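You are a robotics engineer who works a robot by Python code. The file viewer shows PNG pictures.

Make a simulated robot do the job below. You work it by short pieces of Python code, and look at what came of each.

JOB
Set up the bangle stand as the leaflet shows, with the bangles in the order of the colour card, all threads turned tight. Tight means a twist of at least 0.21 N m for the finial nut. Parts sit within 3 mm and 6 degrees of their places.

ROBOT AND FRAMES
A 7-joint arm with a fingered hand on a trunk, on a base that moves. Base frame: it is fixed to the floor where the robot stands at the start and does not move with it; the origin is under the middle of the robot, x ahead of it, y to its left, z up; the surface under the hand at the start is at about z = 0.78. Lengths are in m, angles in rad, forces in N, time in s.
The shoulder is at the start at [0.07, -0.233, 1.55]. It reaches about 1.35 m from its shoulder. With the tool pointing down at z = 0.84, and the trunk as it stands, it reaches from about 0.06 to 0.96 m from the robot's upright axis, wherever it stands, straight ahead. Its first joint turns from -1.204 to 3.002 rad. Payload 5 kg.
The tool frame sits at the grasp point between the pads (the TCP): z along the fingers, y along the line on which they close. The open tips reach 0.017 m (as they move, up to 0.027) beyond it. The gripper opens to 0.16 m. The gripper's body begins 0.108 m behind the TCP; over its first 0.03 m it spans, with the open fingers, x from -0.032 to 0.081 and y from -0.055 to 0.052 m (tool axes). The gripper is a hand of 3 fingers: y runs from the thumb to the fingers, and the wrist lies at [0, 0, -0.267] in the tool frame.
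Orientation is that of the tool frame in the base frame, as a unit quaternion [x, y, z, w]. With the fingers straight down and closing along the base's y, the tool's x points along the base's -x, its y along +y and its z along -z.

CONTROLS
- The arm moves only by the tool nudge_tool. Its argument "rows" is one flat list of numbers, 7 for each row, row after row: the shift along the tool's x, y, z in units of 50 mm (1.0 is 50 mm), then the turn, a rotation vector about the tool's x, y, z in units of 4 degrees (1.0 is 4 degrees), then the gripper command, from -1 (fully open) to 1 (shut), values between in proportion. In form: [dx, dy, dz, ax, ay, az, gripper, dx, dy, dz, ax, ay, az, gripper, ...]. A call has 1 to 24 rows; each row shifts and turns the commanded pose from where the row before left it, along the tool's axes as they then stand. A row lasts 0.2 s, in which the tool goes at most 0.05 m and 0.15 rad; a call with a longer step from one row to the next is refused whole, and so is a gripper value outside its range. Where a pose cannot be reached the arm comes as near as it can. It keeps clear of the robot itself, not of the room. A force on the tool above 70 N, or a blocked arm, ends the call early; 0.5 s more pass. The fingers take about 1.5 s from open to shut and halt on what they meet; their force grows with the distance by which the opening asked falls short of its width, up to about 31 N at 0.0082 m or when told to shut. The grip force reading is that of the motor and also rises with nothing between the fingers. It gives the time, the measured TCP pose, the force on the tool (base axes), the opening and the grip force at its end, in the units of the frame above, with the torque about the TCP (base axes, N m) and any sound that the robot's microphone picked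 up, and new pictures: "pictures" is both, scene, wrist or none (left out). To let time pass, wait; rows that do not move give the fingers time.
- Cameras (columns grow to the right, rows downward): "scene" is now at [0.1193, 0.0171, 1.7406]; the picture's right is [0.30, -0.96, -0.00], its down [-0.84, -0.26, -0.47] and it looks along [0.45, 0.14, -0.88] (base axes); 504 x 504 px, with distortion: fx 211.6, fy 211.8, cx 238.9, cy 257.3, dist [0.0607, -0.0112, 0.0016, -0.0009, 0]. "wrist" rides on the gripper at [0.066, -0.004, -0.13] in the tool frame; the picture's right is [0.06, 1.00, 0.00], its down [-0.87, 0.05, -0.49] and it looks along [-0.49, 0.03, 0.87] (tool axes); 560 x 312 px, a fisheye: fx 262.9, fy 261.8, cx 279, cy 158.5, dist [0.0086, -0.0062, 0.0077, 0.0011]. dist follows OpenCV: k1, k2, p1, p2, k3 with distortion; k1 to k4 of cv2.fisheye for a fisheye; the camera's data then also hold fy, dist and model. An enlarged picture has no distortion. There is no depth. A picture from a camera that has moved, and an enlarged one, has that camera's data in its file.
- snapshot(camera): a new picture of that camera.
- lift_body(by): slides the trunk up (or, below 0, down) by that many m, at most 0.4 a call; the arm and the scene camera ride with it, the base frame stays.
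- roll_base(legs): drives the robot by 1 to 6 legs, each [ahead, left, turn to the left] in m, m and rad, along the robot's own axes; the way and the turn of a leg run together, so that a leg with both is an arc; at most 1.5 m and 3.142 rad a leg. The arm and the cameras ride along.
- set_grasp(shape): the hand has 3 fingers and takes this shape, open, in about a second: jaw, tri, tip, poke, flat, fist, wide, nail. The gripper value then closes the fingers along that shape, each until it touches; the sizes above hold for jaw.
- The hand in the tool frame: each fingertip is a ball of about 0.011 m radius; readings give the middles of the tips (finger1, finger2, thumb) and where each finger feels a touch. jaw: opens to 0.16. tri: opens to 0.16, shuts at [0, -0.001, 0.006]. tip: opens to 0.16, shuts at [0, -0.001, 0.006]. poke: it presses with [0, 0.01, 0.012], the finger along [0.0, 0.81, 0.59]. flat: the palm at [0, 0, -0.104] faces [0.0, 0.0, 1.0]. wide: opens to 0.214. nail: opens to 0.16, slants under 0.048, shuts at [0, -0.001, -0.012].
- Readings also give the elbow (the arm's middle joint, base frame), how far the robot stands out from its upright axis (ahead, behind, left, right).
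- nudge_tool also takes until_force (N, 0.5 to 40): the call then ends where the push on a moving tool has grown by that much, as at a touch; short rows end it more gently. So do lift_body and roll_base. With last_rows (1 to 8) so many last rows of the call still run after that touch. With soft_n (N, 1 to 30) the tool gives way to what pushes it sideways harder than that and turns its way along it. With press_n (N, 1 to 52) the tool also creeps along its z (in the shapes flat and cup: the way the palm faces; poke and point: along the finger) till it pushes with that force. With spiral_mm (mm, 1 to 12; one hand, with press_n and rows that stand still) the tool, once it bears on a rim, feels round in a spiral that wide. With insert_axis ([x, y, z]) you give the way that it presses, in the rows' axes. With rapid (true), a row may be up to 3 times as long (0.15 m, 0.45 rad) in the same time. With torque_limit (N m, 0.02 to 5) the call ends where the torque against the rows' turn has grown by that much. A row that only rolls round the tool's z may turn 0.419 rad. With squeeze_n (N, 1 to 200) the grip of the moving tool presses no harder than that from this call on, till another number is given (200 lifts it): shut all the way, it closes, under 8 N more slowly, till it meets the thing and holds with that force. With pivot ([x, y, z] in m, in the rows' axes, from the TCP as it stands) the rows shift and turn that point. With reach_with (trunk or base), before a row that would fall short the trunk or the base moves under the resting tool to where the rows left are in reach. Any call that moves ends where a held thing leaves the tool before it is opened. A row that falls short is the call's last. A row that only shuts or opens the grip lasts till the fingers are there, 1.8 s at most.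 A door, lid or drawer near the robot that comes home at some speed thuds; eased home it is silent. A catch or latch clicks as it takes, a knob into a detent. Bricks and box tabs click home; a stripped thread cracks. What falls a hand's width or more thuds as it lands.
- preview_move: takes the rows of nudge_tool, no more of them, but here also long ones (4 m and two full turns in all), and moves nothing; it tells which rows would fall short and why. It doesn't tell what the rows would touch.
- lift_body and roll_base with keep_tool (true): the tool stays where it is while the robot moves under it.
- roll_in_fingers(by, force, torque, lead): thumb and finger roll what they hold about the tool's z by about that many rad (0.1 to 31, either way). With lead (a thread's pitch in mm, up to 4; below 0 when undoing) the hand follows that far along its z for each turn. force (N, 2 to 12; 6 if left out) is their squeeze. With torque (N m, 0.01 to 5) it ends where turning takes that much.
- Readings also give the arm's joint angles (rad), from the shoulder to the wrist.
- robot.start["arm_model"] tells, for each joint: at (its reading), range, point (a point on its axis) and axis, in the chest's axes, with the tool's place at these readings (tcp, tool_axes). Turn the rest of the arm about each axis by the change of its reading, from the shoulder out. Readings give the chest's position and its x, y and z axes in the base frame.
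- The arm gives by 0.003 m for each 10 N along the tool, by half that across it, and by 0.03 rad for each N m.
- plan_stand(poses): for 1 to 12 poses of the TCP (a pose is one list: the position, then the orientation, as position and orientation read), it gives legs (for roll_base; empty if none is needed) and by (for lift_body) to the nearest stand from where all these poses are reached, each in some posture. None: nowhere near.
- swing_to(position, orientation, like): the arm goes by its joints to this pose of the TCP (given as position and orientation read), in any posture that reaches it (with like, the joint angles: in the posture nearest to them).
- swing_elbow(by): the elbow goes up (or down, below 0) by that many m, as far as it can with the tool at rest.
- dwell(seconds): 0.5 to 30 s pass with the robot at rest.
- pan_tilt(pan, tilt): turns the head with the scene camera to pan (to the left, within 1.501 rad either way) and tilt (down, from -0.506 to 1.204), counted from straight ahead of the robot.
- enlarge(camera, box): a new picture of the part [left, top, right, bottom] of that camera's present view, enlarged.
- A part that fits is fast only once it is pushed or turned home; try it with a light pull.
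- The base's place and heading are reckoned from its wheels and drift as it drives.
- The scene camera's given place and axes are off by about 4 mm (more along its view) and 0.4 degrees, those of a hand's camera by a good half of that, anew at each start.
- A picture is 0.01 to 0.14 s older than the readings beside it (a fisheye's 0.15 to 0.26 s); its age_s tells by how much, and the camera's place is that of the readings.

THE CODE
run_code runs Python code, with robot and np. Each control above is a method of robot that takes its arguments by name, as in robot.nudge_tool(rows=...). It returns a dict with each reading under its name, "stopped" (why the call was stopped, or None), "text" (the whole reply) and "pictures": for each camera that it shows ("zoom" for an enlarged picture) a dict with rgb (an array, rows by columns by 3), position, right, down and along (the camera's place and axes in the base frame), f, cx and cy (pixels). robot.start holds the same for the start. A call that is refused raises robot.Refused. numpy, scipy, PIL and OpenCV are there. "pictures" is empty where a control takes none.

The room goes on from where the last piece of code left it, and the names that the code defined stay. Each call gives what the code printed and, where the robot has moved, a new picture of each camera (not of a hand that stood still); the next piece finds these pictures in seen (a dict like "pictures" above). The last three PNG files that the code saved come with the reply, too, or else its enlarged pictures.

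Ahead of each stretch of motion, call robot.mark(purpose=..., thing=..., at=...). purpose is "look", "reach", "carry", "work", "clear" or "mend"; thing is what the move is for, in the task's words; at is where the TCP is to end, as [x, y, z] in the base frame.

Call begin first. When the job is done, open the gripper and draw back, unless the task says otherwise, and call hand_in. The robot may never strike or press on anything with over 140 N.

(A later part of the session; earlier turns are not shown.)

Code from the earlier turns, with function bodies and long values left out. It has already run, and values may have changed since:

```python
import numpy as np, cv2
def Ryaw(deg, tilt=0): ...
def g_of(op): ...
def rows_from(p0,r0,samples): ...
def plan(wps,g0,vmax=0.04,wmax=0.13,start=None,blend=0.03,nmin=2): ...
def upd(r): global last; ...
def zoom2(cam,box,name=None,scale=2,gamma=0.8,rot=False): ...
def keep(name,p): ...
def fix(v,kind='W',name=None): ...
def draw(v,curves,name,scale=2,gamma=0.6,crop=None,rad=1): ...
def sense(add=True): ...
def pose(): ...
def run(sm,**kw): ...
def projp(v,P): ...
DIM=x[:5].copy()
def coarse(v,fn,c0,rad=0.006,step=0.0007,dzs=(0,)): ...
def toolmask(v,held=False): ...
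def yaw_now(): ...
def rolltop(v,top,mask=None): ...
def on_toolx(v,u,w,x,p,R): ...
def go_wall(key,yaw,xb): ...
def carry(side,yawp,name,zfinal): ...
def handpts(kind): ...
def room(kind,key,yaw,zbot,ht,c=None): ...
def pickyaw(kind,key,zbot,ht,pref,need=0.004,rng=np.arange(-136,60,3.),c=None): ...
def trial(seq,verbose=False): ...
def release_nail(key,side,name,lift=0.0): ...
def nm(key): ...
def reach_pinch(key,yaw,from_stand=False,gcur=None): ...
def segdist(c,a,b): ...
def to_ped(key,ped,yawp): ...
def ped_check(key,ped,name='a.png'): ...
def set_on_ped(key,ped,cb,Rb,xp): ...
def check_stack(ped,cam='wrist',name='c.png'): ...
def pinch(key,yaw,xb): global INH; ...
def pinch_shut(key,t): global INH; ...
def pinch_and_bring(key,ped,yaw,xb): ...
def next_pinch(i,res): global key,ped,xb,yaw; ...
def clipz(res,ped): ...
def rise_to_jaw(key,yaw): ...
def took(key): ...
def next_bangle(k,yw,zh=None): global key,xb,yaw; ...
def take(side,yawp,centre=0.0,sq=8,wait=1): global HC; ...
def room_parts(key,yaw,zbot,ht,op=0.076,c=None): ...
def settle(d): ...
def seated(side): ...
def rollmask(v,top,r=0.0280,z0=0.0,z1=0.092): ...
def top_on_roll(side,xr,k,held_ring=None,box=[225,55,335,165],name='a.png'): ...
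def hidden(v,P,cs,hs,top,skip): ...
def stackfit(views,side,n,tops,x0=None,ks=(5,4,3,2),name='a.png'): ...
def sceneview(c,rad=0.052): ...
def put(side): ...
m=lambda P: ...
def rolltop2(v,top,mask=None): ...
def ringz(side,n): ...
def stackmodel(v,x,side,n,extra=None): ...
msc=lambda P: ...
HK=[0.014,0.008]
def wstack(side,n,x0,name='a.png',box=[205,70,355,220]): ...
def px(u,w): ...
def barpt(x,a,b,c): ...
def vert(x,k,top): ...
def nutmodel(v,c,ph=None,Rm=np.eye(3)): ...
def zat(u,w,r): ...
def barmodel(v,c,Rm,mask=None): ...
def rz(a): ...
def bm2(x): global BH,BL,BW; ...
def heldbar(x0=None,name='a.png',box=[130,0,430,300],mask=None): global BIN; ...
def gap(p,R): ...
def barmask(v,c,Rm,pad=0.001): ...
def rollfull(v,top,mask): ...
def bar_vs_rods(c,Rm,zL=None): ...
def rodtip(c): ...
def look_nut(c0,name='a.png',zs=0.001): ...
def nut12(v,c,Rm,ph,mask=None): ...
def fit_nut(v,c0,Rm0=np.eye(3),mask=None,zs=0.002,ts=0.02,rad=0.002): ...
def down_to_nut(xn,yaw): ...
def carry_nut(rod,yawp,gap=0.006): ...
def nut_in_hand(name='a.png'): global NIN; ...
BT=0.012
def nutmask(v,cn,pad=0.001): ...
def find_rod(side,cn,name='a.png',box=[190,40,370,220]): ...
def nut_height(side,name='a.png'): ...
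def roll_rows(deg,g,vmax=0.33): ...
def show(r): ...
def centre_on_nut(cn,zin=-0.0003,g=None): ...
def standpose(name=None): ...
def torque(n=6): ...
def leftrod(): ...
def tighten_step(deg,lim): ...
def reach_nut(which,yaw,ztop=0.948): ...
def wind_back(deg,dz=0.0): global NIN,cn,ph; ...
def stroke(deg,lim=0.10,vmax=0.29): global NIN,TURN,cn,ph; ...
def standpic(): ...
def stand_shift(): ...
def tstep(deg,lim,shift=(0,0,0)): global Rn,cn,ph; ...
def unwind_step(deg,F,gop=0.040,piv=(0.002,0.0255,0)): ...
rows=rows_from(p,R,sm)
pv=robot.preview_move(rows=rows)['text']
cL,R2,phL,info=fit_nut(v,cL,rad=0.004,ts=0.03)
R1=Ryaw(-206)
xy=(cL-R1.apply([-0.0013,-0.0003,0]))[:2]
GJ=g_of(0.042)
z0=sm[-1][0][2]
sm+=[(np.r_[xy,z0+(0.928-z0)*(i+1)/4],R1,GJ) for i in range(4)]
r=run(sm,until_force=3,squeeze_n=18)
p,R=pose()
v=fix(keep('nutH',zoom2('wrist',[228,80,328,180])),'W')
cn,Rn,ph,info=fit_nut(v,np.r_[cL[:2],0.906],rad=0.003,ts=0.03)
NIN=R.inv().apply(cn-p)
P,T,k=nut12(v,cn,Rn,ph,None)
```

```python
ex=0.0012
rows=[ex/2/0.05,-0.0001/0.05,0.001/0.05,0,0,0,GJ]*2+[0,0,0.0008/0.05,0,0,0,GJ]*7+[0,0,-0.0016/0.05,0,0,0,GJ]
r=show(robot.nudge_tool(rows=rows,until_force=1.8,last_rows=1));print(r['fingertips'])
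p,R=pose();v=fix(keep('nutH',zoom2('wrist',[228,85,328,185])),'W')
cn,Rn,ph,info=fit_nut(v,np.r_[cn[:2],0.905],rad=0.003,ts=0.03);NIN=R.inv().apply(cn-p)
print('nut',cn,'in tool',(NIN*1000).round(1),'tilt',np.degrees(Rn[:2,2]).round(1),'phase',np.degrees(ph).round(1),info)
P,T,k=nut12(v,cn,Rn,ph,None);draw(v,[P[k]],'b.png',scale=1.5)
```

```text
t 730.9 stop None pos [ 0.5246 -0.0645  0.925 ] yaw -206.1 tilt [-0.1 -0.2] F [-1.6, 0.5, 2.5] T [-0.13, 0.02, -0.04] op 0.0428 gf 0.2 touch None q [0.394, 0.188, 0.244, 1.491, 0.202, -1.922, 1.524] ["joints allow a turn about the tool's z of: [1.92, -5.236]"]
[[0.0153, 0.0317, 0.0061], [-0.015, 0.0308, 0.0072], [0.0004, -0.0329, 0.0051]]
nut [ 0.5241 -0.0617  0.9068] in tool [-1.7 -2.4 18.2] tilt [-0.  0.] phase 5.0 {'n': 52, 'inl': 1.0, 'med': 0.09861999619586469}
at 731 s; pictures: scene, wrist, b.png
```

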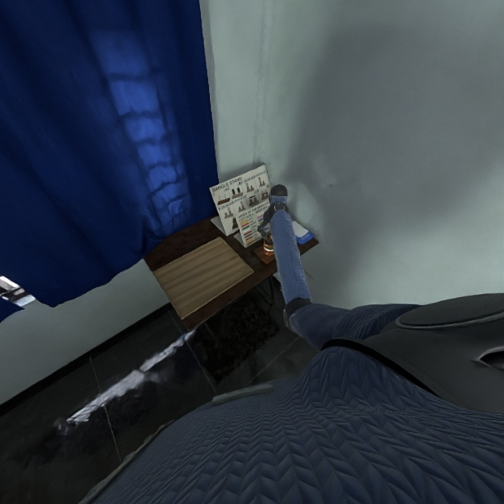

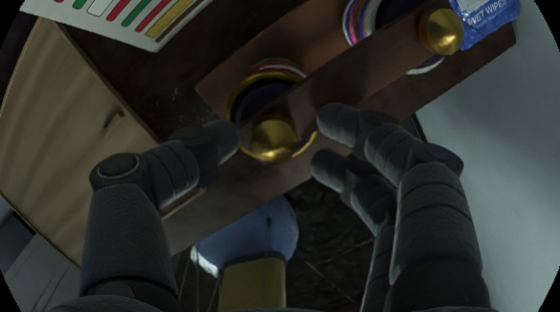

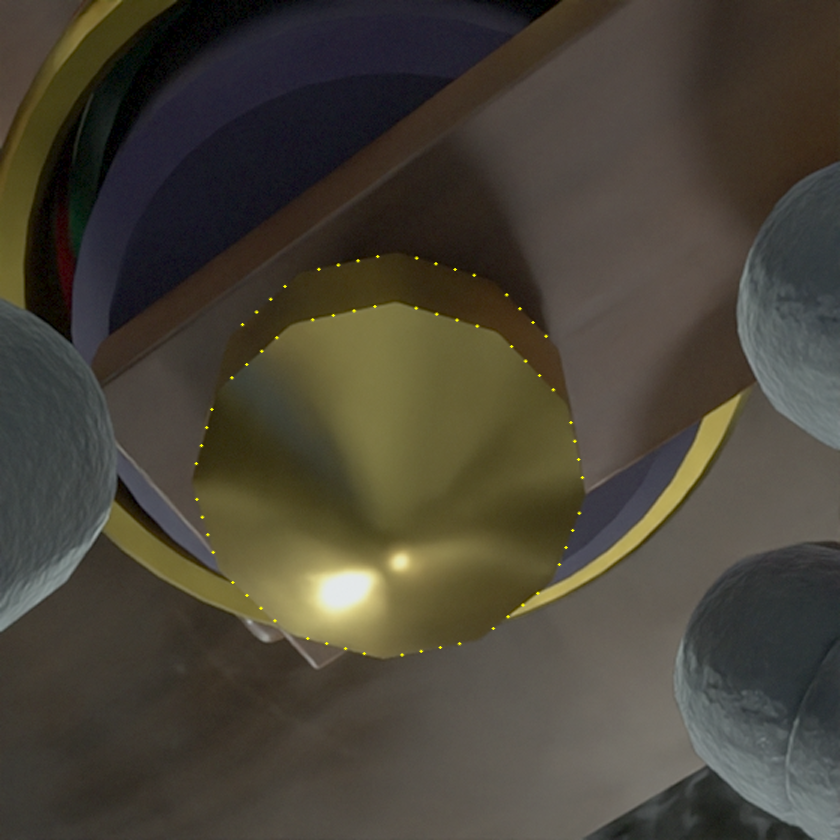

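```python
r=show(robot.nudge_tool(rows=[0,-0.0010/0.05,-0.0012/0.05,0,0,0,GJ, -0.0003/0.05,-0.0016/0.05,-0.0003/0.05,0,0,0,g_of(0.034)],squeeze_n=16));print(r['fingertips'])
p,R=pose();v=fix(keep('nutH',zoom2('wrist',[228,85,328,185])),'W')
cn,Rn,ph,info=fit_nut(v,cn,rad=0.003,ts=0.03);NIN=R.inv().apply(cn-p)
print('nut',cn,'in tool',(NIN*1000).round(1),'tilt',np.degrees(Rn[:2,2]).round(1),'phase',np.degrees(ph).round(1),info)
if abs(r['ft_force'][2])<1.2 and abs(NIN[1]-0.0005)<0.0015 and abs(NIN[0]+0.001)<0.0018:
    robot.mark(purpose='work',thing='left finial nut',at=[float(x) for x in p])
    r=show(robot.nudge_tool(rows=[0,0,0,0,0,0,1.0],squeeze_n=16));print(r['fingertips'])
    cn,Rn,ph=nut_in_hand('b.png');ph0=np.degrees(ph);y_start=yaw_now()
    zoom2('wrist',[208,65,348,205],'a.png')
else:
    P,T,k=nut12(v,cn,Rn,ph,None);draw(v,[P[k]],'b.png',scale=1.5)
```

```text
t 731.8 stop None pos [ 0.5272 -0.0631  0.924 ] yaw -206.2 tilt [-0. -0.] F [-0.7, -0.5, 0.0] T [-0.02, 0.02, -0.03] op 0.0348 gf 0.1 touch None q [0.396, 0.187, 0.244, 1.491, 0.204, -1.923, 1.524] ["joints allow a turn about the tool's z of: [1.92, -5.236]"]
[[0.0145, 0.0278, 0.0056], [-0.0153, 0.0256, 0.0055], [0.0003, -0.0284, 0.004]]
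nut [ 0.5249 -0.063   0.9055] in tool [-2.1  1.  18.5] tilt [-0.2 -0.2] phase 4.8 {'n': 58, 'inl': 0.9827586206896551, 'med': 0.09298721650264369}
t 733.1 stop None pos [ 0.5276 -0.0636  0.9254] yaw -205.8 tilt [ 0.1 -0. ] F [6.5, -5.3, 2.9] T [-0.06, -0.08, 0.09] op 0.0173 gf 1.0 touch None q [0.396, 0.187, 0.244, 1.492, 0.204, -1.922, 1.522] ["joints allow a turn about the tool's z of: [1.92, -5.236]"]
[[0.0144, 0.0139, 0.0071], [-0.0152, 0.0223, 0.0063], [-0.0003, -0.0243, 0.0051]]
nut [ 0.5243 -0.0626  0.9065] in tool [-3.4  0.5 18.8] tilt [-0.2 -0.1] phase 5.0 {'n': 32, 'inl': 0.9375, 'med': 0.07404883947566121}
at 733 s; pictures: scene, wrist, b.png, a.png
```

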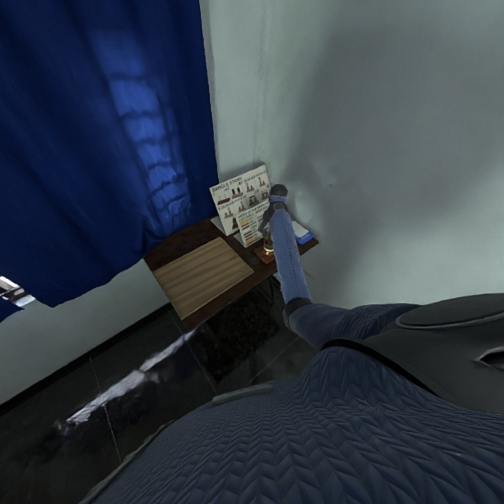

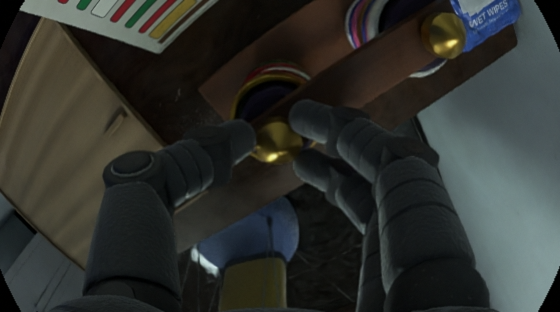

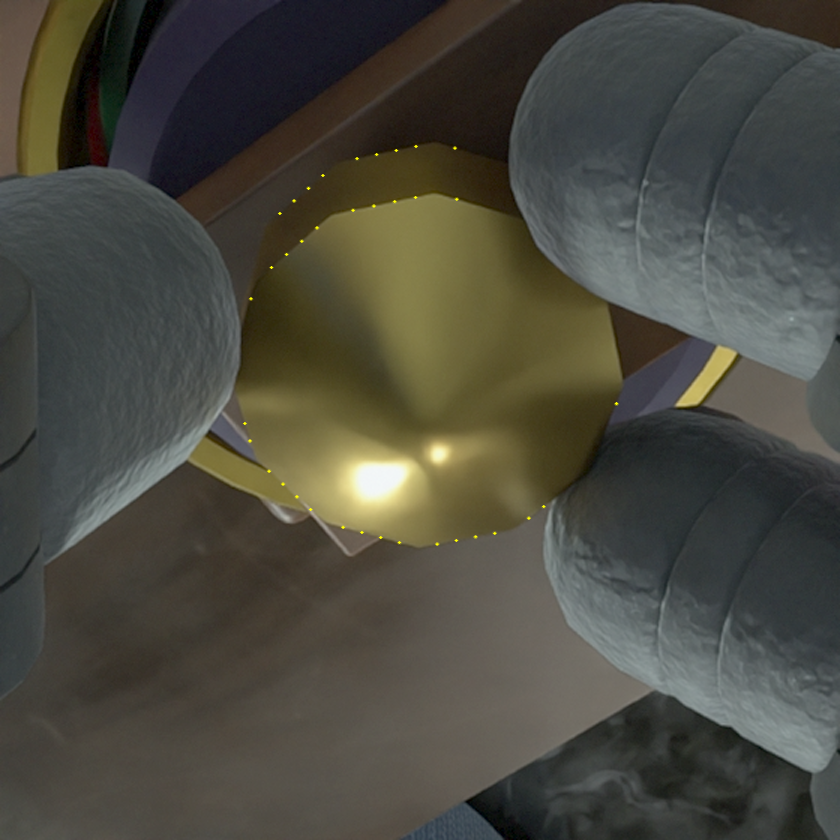

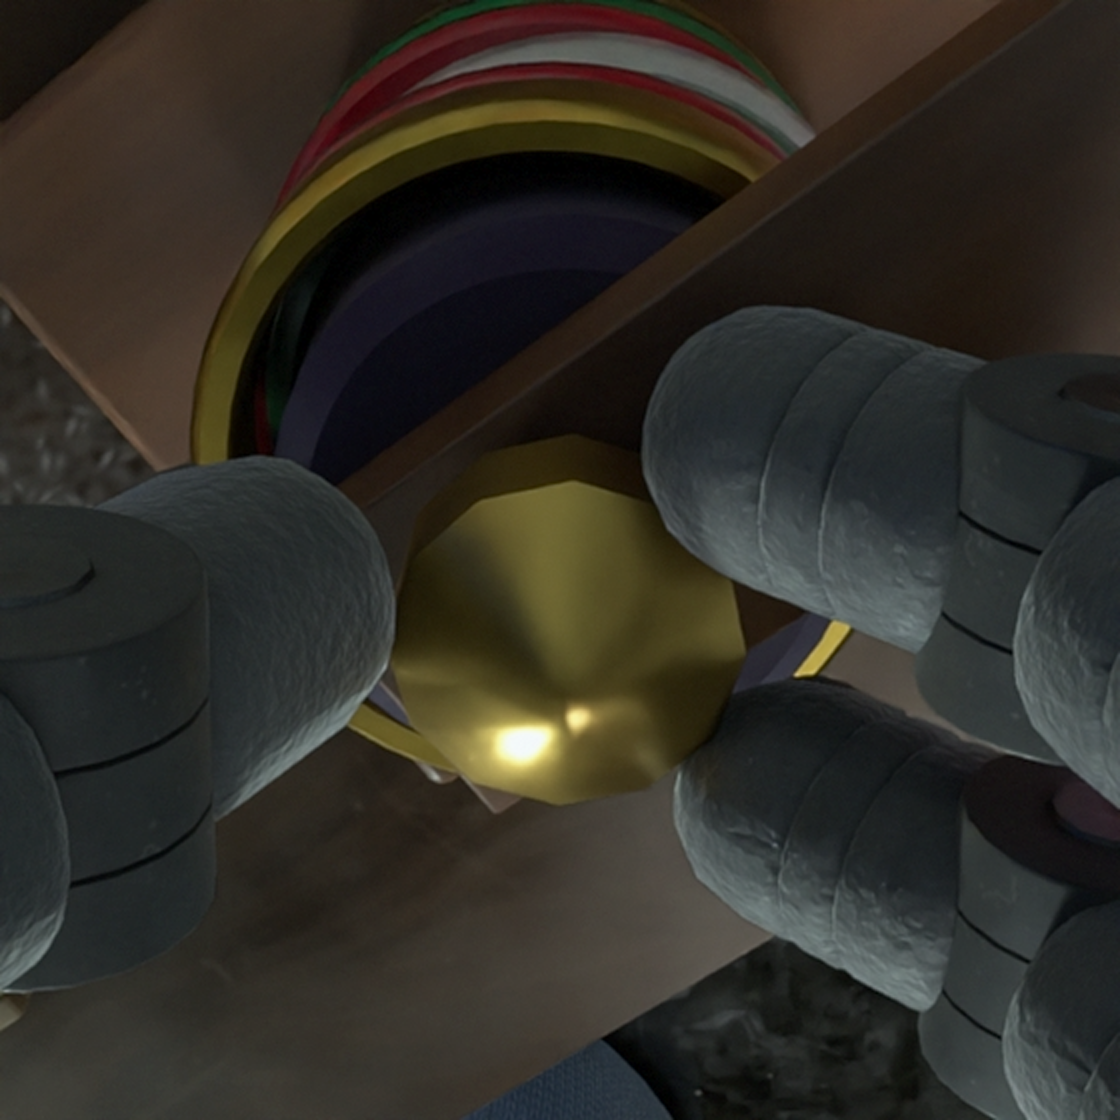

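```python
r=show(robot.dwell(seconds=0.8));print(r['fingertips'])
p,R=pose();print('F tool',R.inv().apply(r['ft_force']).round(1))
cn,Rn,ph=nut_in_hand('b.png');ph0=np.degrees(ph);y_start=yaw_now()
S0=standpic()
```

```text
t 733.9 stop None pos [ 0.527  -0.0622  0.9238] yaw -206.0 tilt [0. 0.] F [4.0, -0.8, 0.3] T [0.0, 0.0, 0.01] op 0.0161 gf 16.0 touch [[0.0102, 0.0078, 0.004], [-0.0103, 0.0127, 0.0046], [0.0003, -0.0119, 0.0036]] q [0.396, 0.185, 0.244, 1.491, 0.204, -1.923, 1.524] []
[[0.0149, 0.0104, 0.0062], [-0.0153, 0.0194, 0.0055], [-0.0002, -0.0218, 0.0042]]
F tool [ 3.9 -1.  -0.3]
nut [ 0.5232 -0.0618  0.9056] in tool [-3.6  1.3 18.1] tilt [-0.   0.1] phase 5.0 {'n': 20, 'inl': 1.0, 'med': 0.10765351206393117}
at 734 s; pictures: scene, wrist, b.png
```

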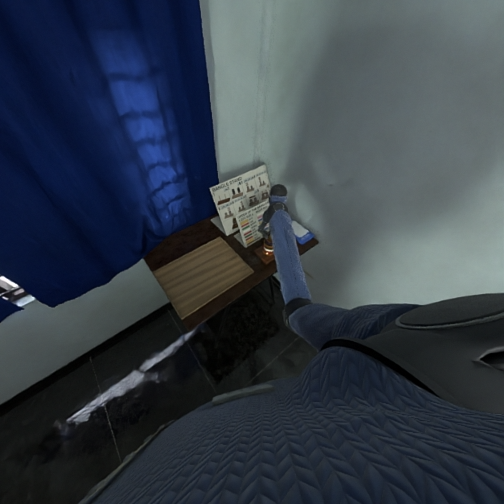

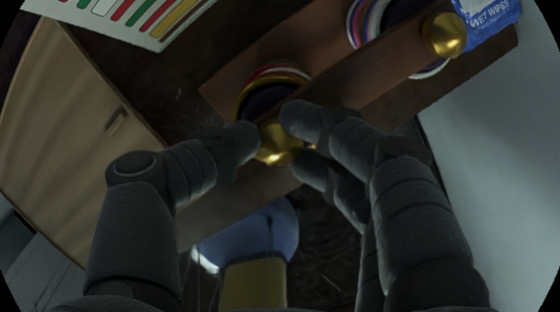

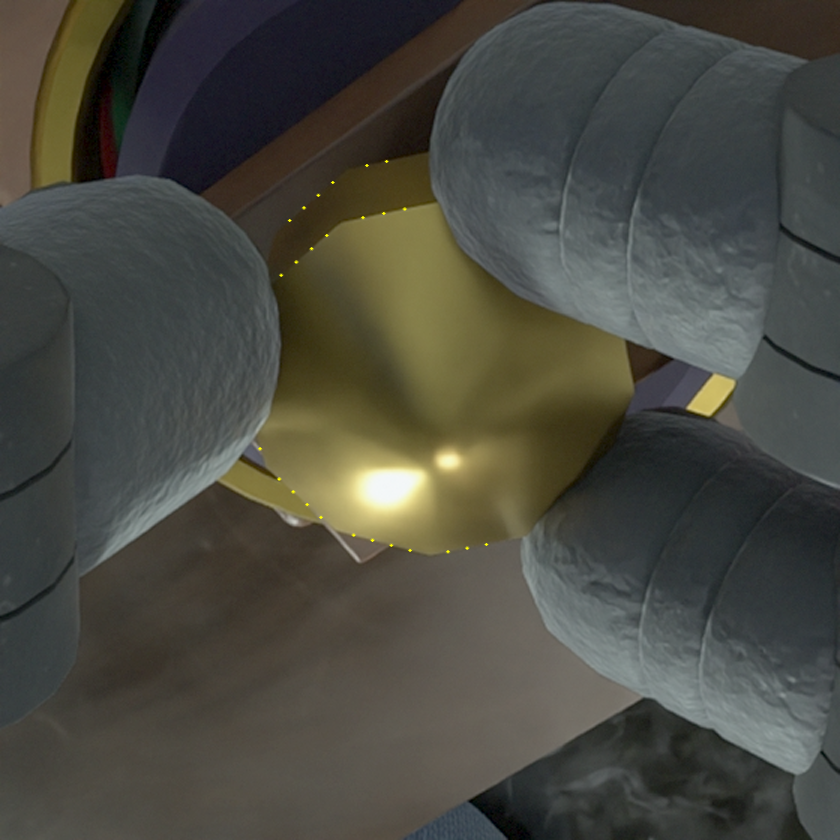

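```python
def jstep(deg,F,piv=(-0.0025,0.0015,0.006),gain=0.00012,lim=0.2):
    global cn,Rn,ph
    p,R=pose();sh=np.array(F,float)*gain*[1,1,0]
    s=R.inv().apply(sh)/0.05/4
    rows=[float(s[0]),float(s[1]),float(s[2]),0,0,deg/4/4,1.0]*4+[0,0,0,0,0,0,1.0]*3
    r=upd(robot.nudge_tool(rows=rows,pivot=list(piv),torque_limit=lim));sense();p,R=pose()
    Ft=R.inv().apply(r['ft_force']);Tt=R.inv().apply(r['ft_torque']);tn=-(Tt[2]-(piv[0]*Ft[1]-piv[1]*Ft[0]))
    v=fix(keep('nutH',zoom2('wrist',[228,85,328,185])),'W');tm=toolmask(v)
    cn,Rn,ph,info=fit_nut(v,cn,mask=tm,rad=0.0016,ts=0.02)
    print('t',r['time'],r['stopped'],'hand',round((y_start-yaw_now())%360,1),'nut',round((ph0-np.degrees(ph)+8)%30-8,1),'twist',round(tn,3),'Ftool',Ft.round(1),'tips y',[t[1] for t in r['fingertips']],'gf',r['grasp_force'],'nut in tool',(R.inv().apply(cn-p)*1000).round(1),info['n'],[l for l in r['text'].split('\n') if 'sound' in l or 'heard' in l])
    P,T,k=nut12(v,cn,Rn,ph,tm);draw(v,[P[k]],'b.png',scale=1.5)
    return r,tn
r,tn=jstep(6,r['ft_force'])
stand_shift();
```

```text
t 736.2 None hand 5.8 nut -0.1 twist 0.138 Ftool [-1.  -2.4 -0.3] tips y [0.01, 0.0194, -0.0218] gf 16.1 nut in tool [-4.   1.3 18.3] 22 []
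at 736 s; pictures: scene, wrist, b.png, a.png
```

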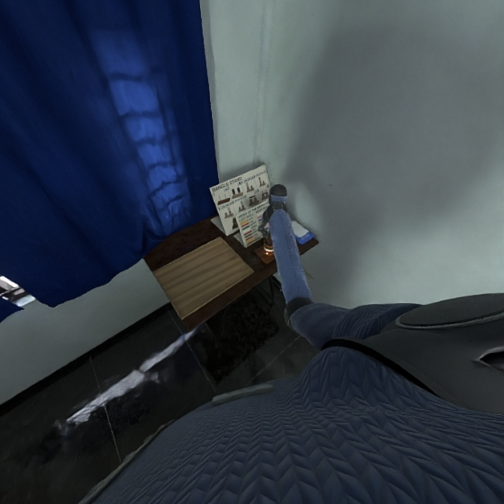

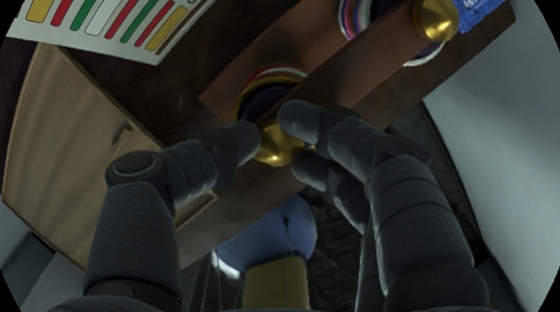

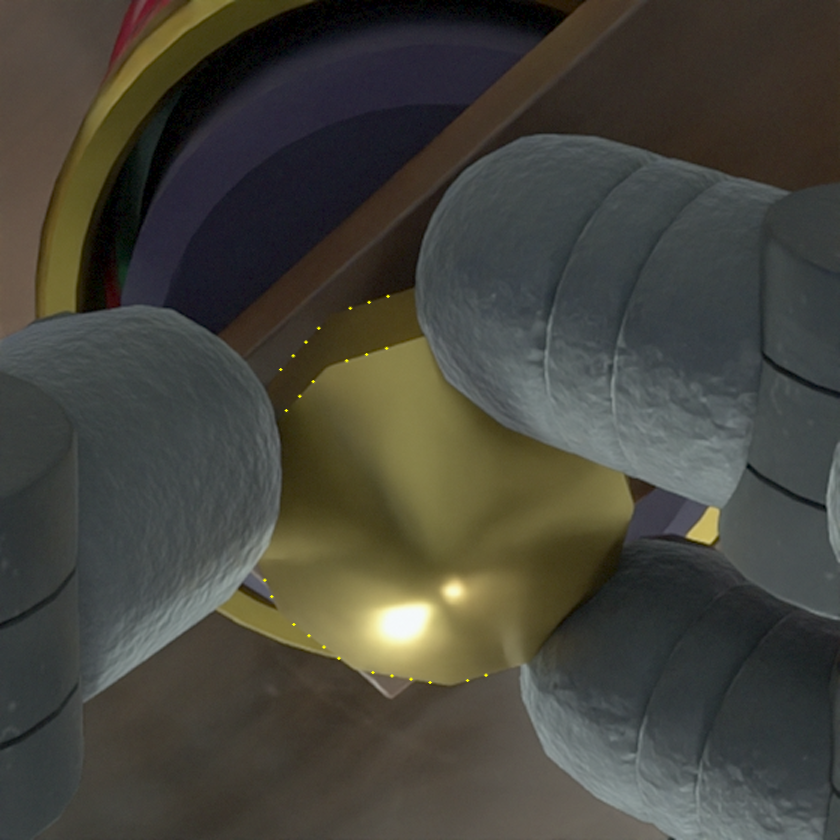

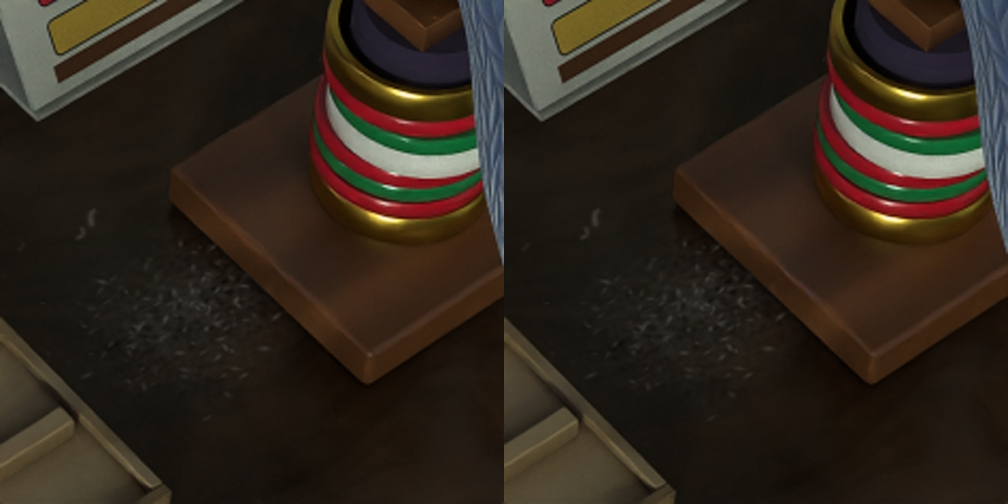

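```python
r,tn=jstep(5,r['ft_force'],gain=0.00008)
stand_shift();
```

```text
t 737.7 None hand 11.1 nut -1.9 twist 0.082 Ftool [ 2.4 -2.5  1.2] tips y [0.0086, 0.0194, -0.0218] gf 16.3 nut in tool [-3.8  3.4 18.7] 10 []
at 738 s; pictures: scene, wrist, b.png, a.png
```

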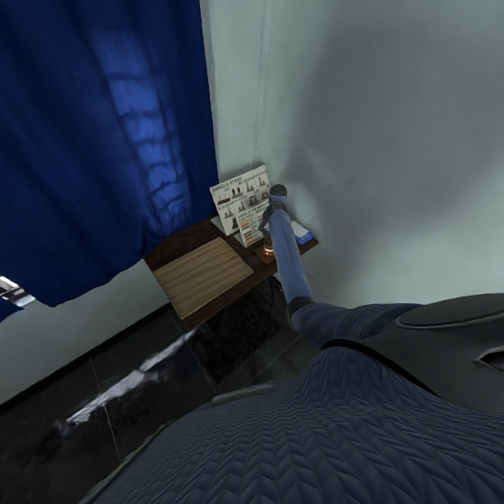

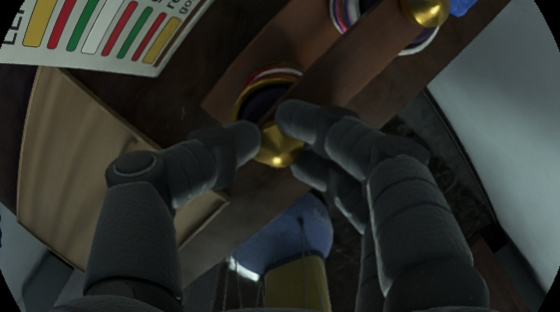

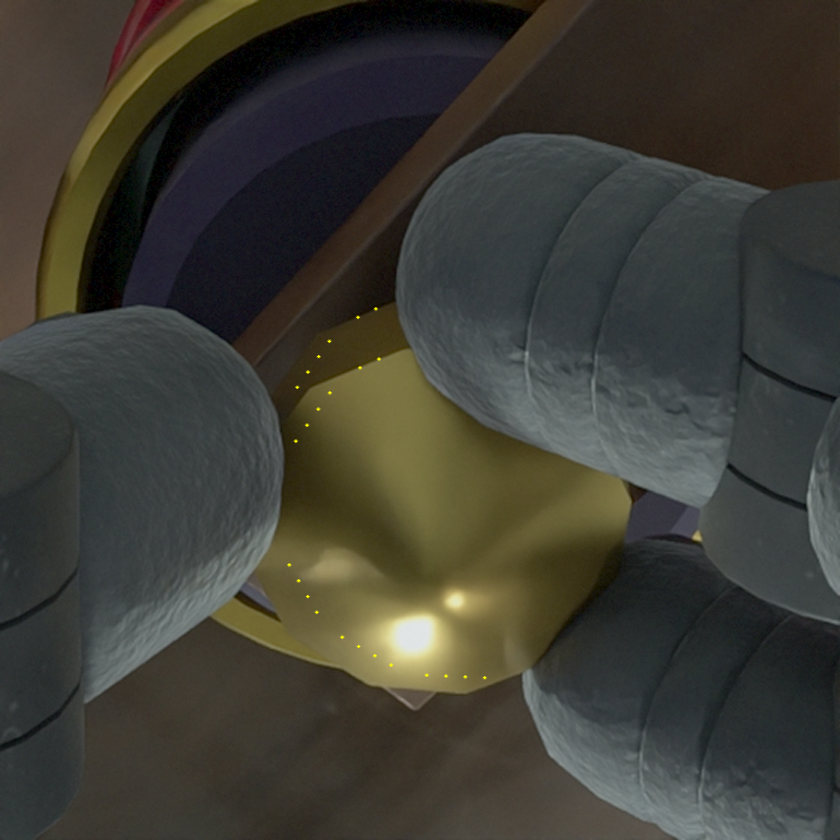

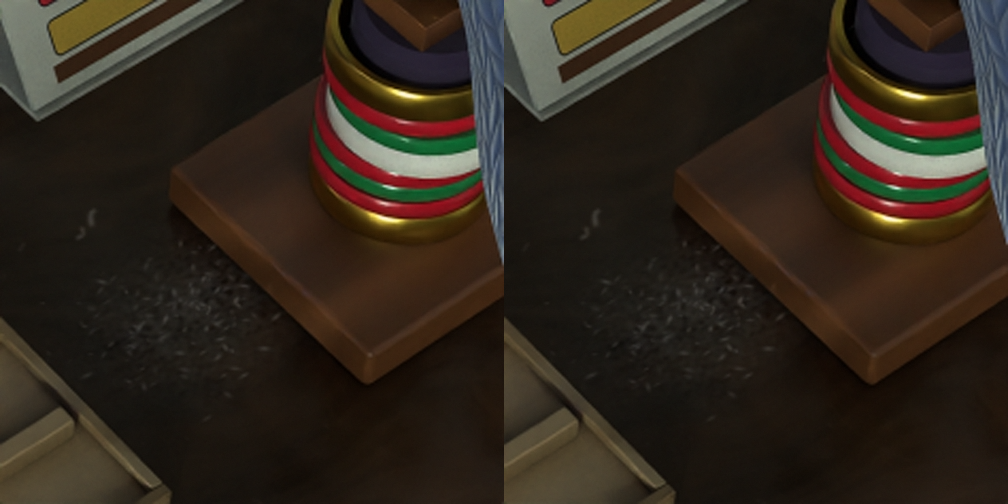

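```python
p,R=pose()
robot.mark(purpose='clear',thing='left finial nut',at=[float(p[0]),float(p[1]),float(p[2])])
r=show(robot.nudge_tool(rows=[0,0,0,0,0,0,g_of(0.036),0,0,0,0,0,0,g_of(0.036)],squeeze_n=16));print(r['fingertips'])
import time;time.sleep(0.6)
p,R=pose();v=fix(keep('nutH',zoom2('wrist',[228,85,328,185])),'W')
cn,Rn,ph,info=fit_nut(v,p+R.apply([-0.003,0.001,0.018]),rad=0.003,ts=0.03);NIN=R.inv().apply(cn-p)
print('nut',cn,'in tool',(NIN*1000).round(1),'tilt',np.degrees(Rn[:2,2]).round(1),'phase',np.degrees(ph).round(1),info)
P,T,k=nut12(v,cn,Rn,ph,None);draw(v,[P[k]],'b.png',scale=1.5)
stand_shift();
```

```text
t 739.4 stop None pos [ 0.5282 -0.0623  0.9255] yaw -217.2 tilt [-0.1 -0.2] F [0.4, -0.1, -0.1] T [0.05, -0.01, 0.0] op 0.036 gf 0.1 touch None q [0.396, 0.206, 0.204, 1.484, 0.288, -1.925, 1.667] ["joints allow a turn about the tool's z of: [1.745, -5.411]"]
[[0.0153, 0.0287, 0.0067], [-0.0151, 0.0294, 0.0069], [0.0002, -0.0295, 0.0058]]
nut [ 0.5247 -0.0603  0.9064] in tool [-4.1  0.5 19.1] tilt [-0.1 -0.1] phase 5.4 {'n': 55, 'inl': 1.0, 'med': 0.08515164048764078}
at 739 s; pictures: scene, wrist, b.png, a.png
```

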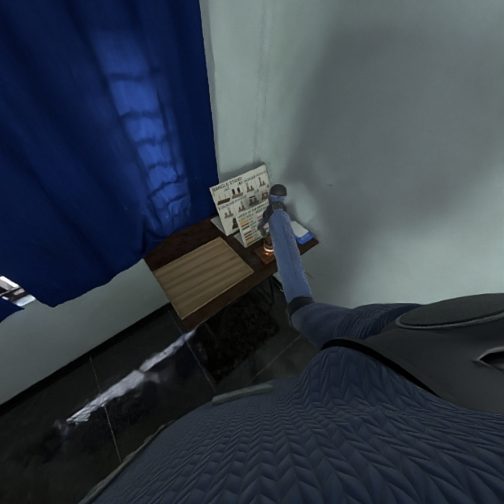

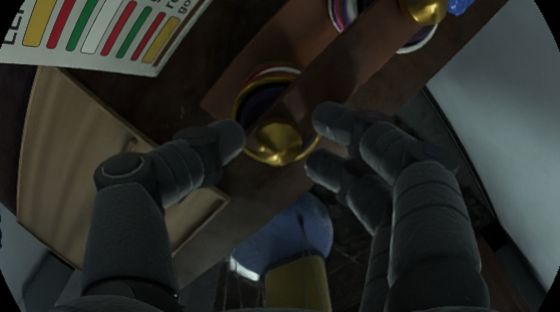

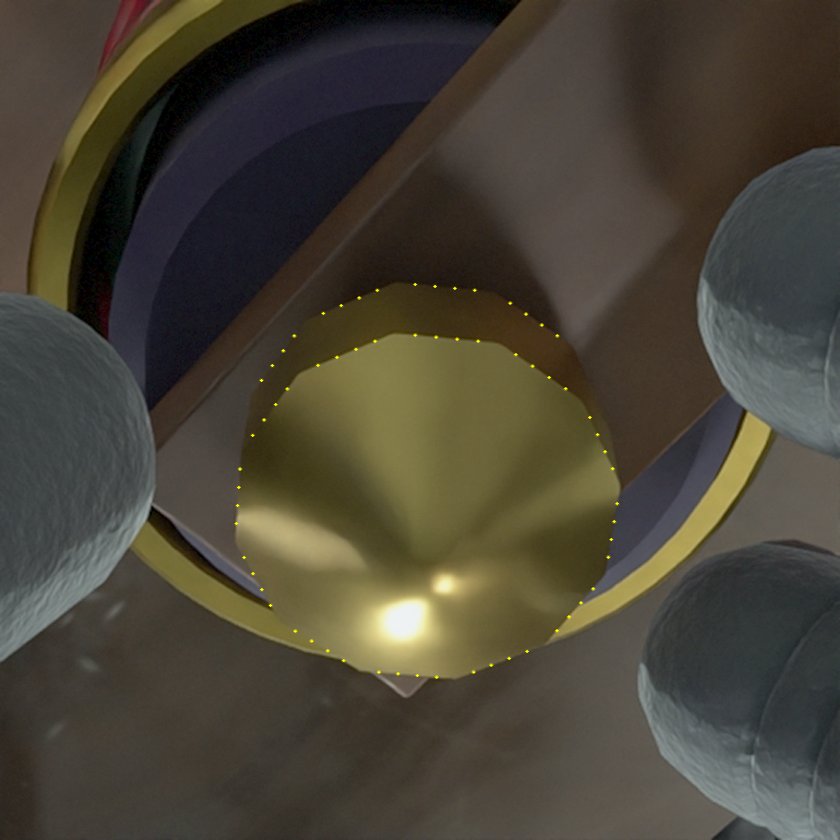

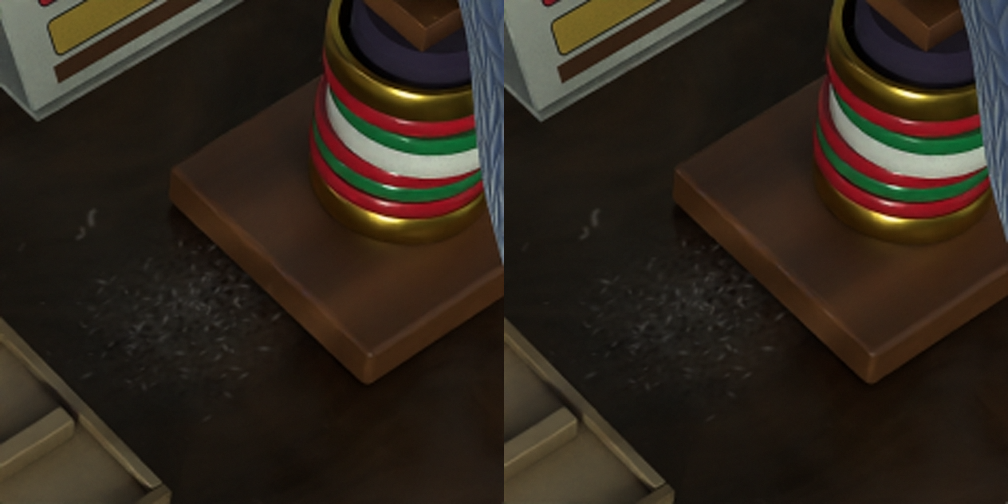

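```python
print(DIM)
vs=sceneview(np.r_[cn[:2],0.8942]);
from PIL import Image
Image.fromarray(vs['rgb']).resize((1008,1008),Image.BICUBIC).save('a.png')
vw=fix(keep('stk',zoom2('wrist',[205,45,355,195],'b.png')),'W')
```

```text
[0.027  0.0234 0.0047 0.0039 0.0921]
at 739 s; pictures: a.png, b.png
```

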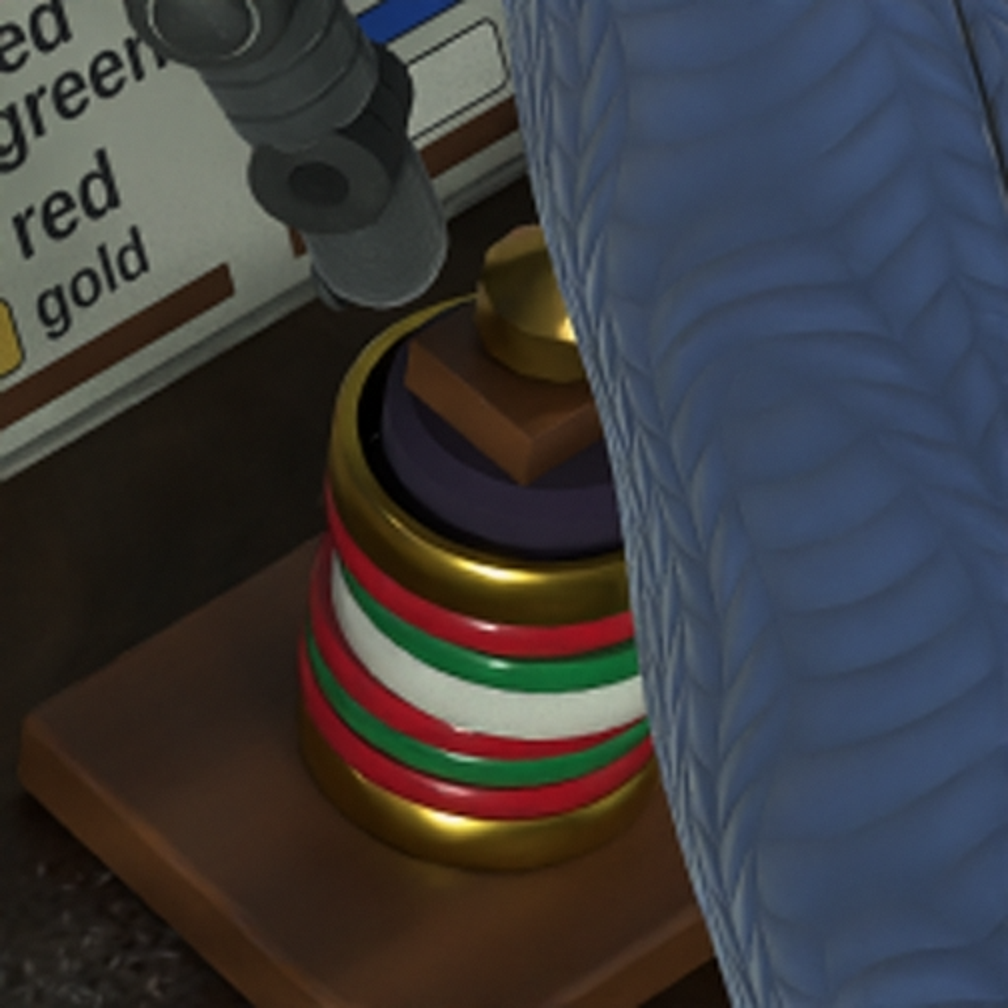

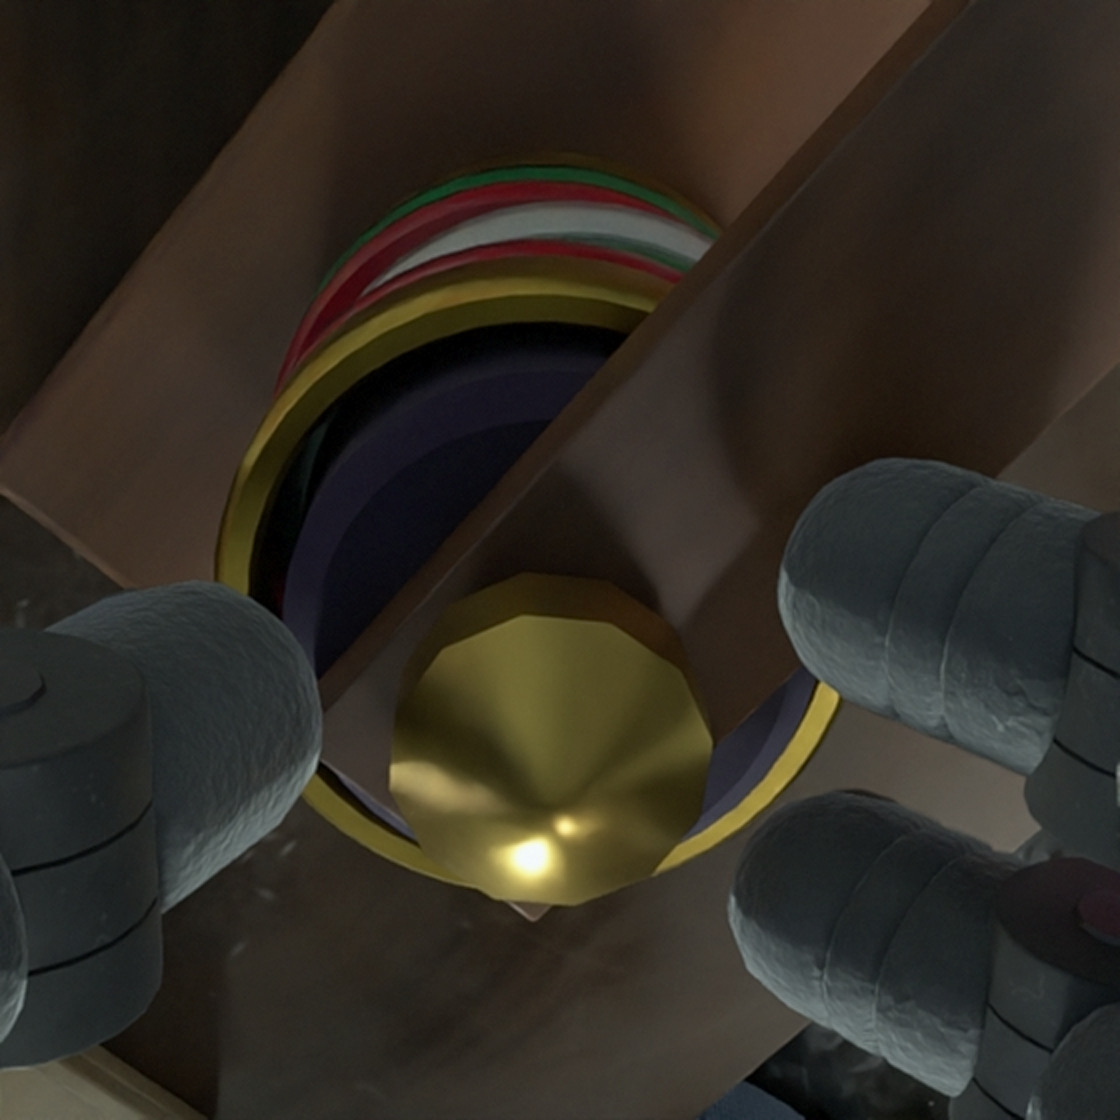

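```python
print(vs['rgb'].shape,vw['rgb'].shape,HK)
ABAR=np.radians(13.9);VB=np.array([np.sin(ABAR),-np.cos(ABAR),0]);UB=np.array([np.cos(ABAR),np.sin(ABAR),0])
def standmask(v,top,side):
    cb=top+VB*(0.0605 if side=='L' else -0.0605)+[0,0,BT];Rb=np.c_[VB,np.cross([0,0,1],VB),[0,0,1]]
    bm=barmask(v,cb,Rb);nk=nutmask(v,top+[0,0,0.0125]);return lambda P:bm(P)&nk(P)
def polymask(v,poly):
    from matplotlib.path import Path
    return None
def linemask(v,a,b,scale):
    """keep points left of the line a-b (picture coordinates at the given size)"""
    def m(P):
        uv=projp(v,P)*scale/v['rgb'].shape[0];return (b[0]-a[0])*(uv[:,1]-a[1])-(b[1]-a[1])*(uv[:,0]-a[0])>0
    return m
top0=np.r_[cn[:2],0.8942]
tmw=toolmask(vw);smw=standmask(vw,top0,'L');mw=lambda P:tmw(P)&smw(P)
tw=coarse(vw,lambda c:rolltop(vw,c,mw),top0,rad=0.003,step=0.0004,dzs=(-0.002,0,0.002))
la=linemask(vs,(545,250),(690,900),1008)
ts=top0.copy()
sms=standmask(vs,ts,'L');ms=lambda P:la(P)&sms(P)
ts=coarse(vs,lambda c:rolltop(vs,c,ms),top0,rad=0.006,step=0.0004)
sms=standmask(vs,ts,'L')
print(tw,ts)
x0=np.zeros((8,2));x0[4]=x0[5]=VB[:2]*0.002;x0[3]=-VB[:2]*0.001
XL2=stackfit([(vs,ms),(vw,mw)],'L',8,[ts,tw],x0=x0.ravel())
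```

```text
(504, 504, 3) (560, 560, 3) [0.014, 0.008]
[ 0.5253 -0.0609  0.8942] [ 0.5299 -0.0635  0.8942]
L {'n': 295, 'inl': 0.8610169491525423, 'med': 0.3231001130418486} tops [[ 0.5384 -0.0711  0.8813]
 [ 0.5251 -0.0609  0.8936]]
   gold [-0.4  1.5] 1.6
   red [0.8 0.3] 0.9
   green [0.9 0.9] 1.3
   red [0.  2.2] 2.2
   white [ 1.2 -0.5] 1.3
   green [ 0.4 -2.8] 2.8
   red [0.7 1.4] 1.6
   gold [0.7 1.1] 1.3
at 739 s; pictures: a.png, b.png
```

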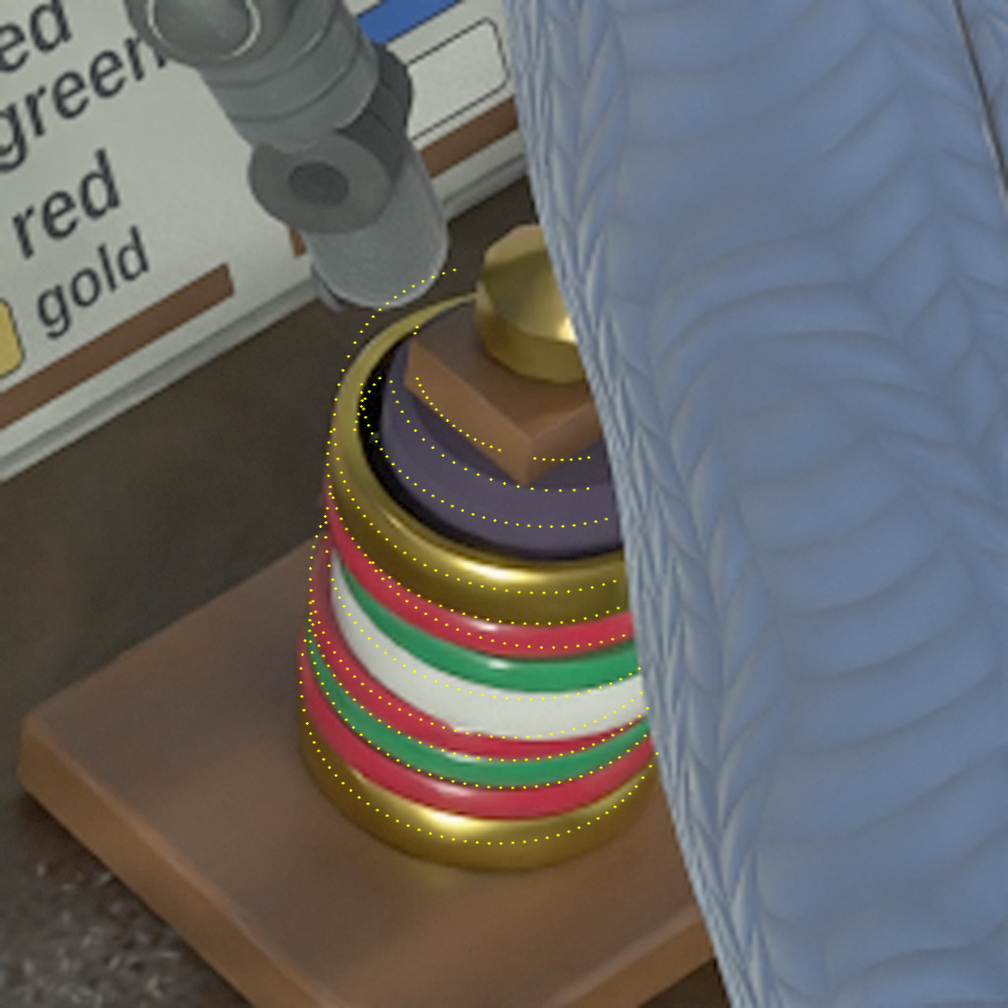

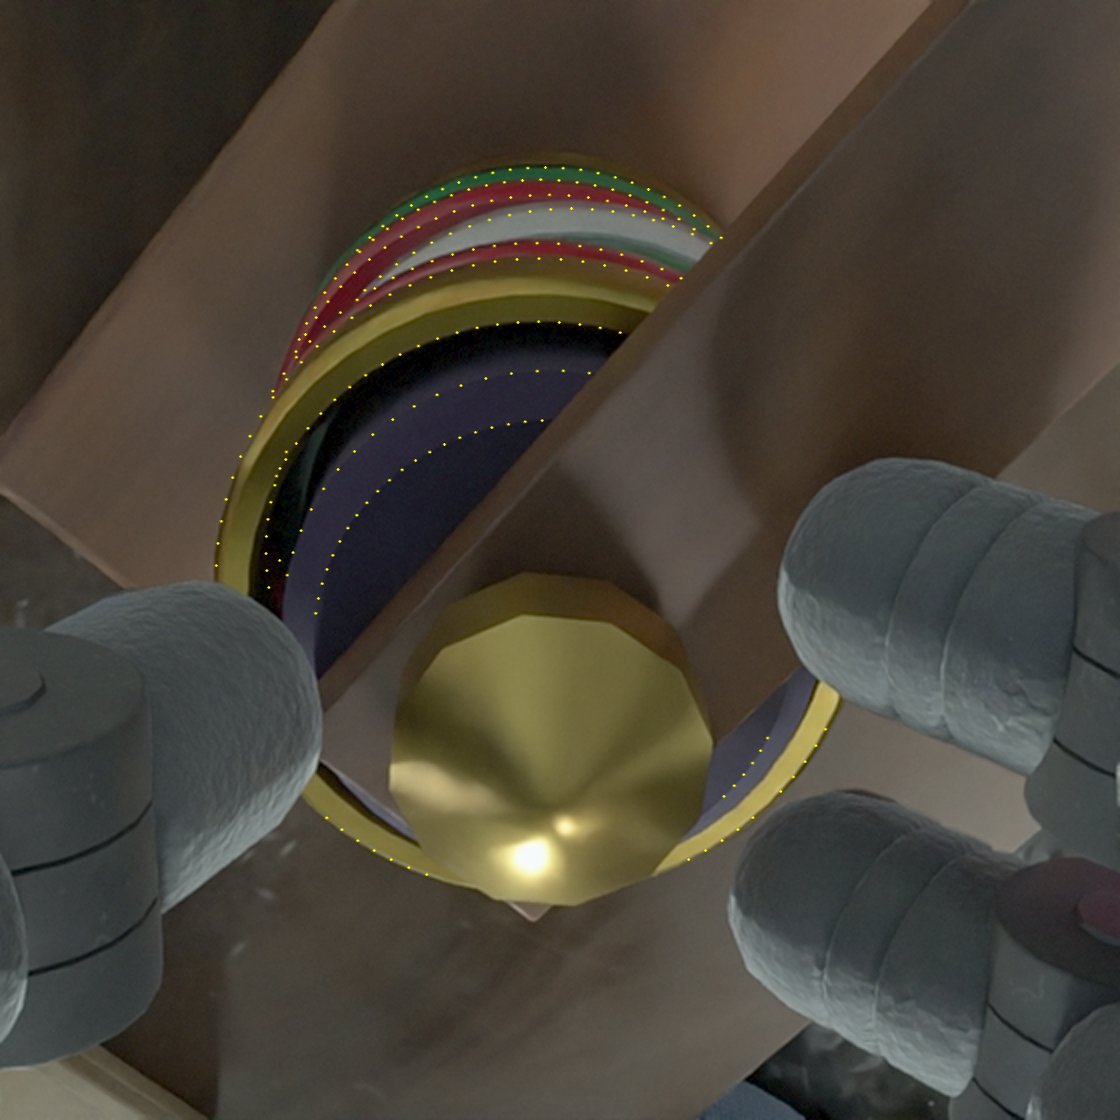

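```python
def stack_pts(v,top,side,o,mk):
    xx=np.r_[top,o.ravel()];PP,TT,ID,cs,hs=stackmodel(v,xx,side,8)
    M=np.concatenate([~hidden(v,P,cs,hs,xx[:3],i) for i,P in enumerate(PP[:-1])]+[np.ones(len(PP[-1]),bool)])
    P=np.vstack(PP);return P,np.vstack(TT),M&mk(P)
def stack_coarse(v,top,side,o,mk,rad=0.006):
    P,T,M=stack_pts(v,top,side,o,mk)
    return coarse(v,lambda c:(P+(c-top),T,M),top,rad=rad,step=0.0004)
x0=np.zeros((8,2));x0[4]=x0[5]=[0,-0.0027];x0[3]=[0,0.001];x0[6]=x0[7]=[0.0007,0.0012]
sms=standmask(vs,top0,'L');ms=lambda P:la(P)&sms(P)
ts=stack_coarse(vs,top0,'L',x0,ms,rad=0.004);print(ts)
sms=standmask(vs,ts,'L')
XL2=stackfit([(vs,ms),(vw,mw)],'L',8,[ts,np.array([0.5251,-0.0609,0.8936])],x0=x0.ravel(),ks=(3,3,2,2))
```

```text
[ 0.5231 -0.0603  0.8942]
L {'n': 374, 'inl': 0.93048128342246, 'med': 0.28618113936391143} tops [[ 0.5278 -0.0643  0.8873]
 [ 0.5251 -0.061   0.8934]]
   gold [-0.2  1. ] 1.0
   red [0.8 0.5] 1.0
   green [1.  0.9] 1.3
   red [0.2 1.3] 1.3
   white [-1.2 -1.3] 1.7
   green [ 0.3 -2.8] 2.8
   red [0.8 1.3] 1.5
   gold [0.7 1.4] 1.6
at 739 s; pictures: a.png, b.png
```

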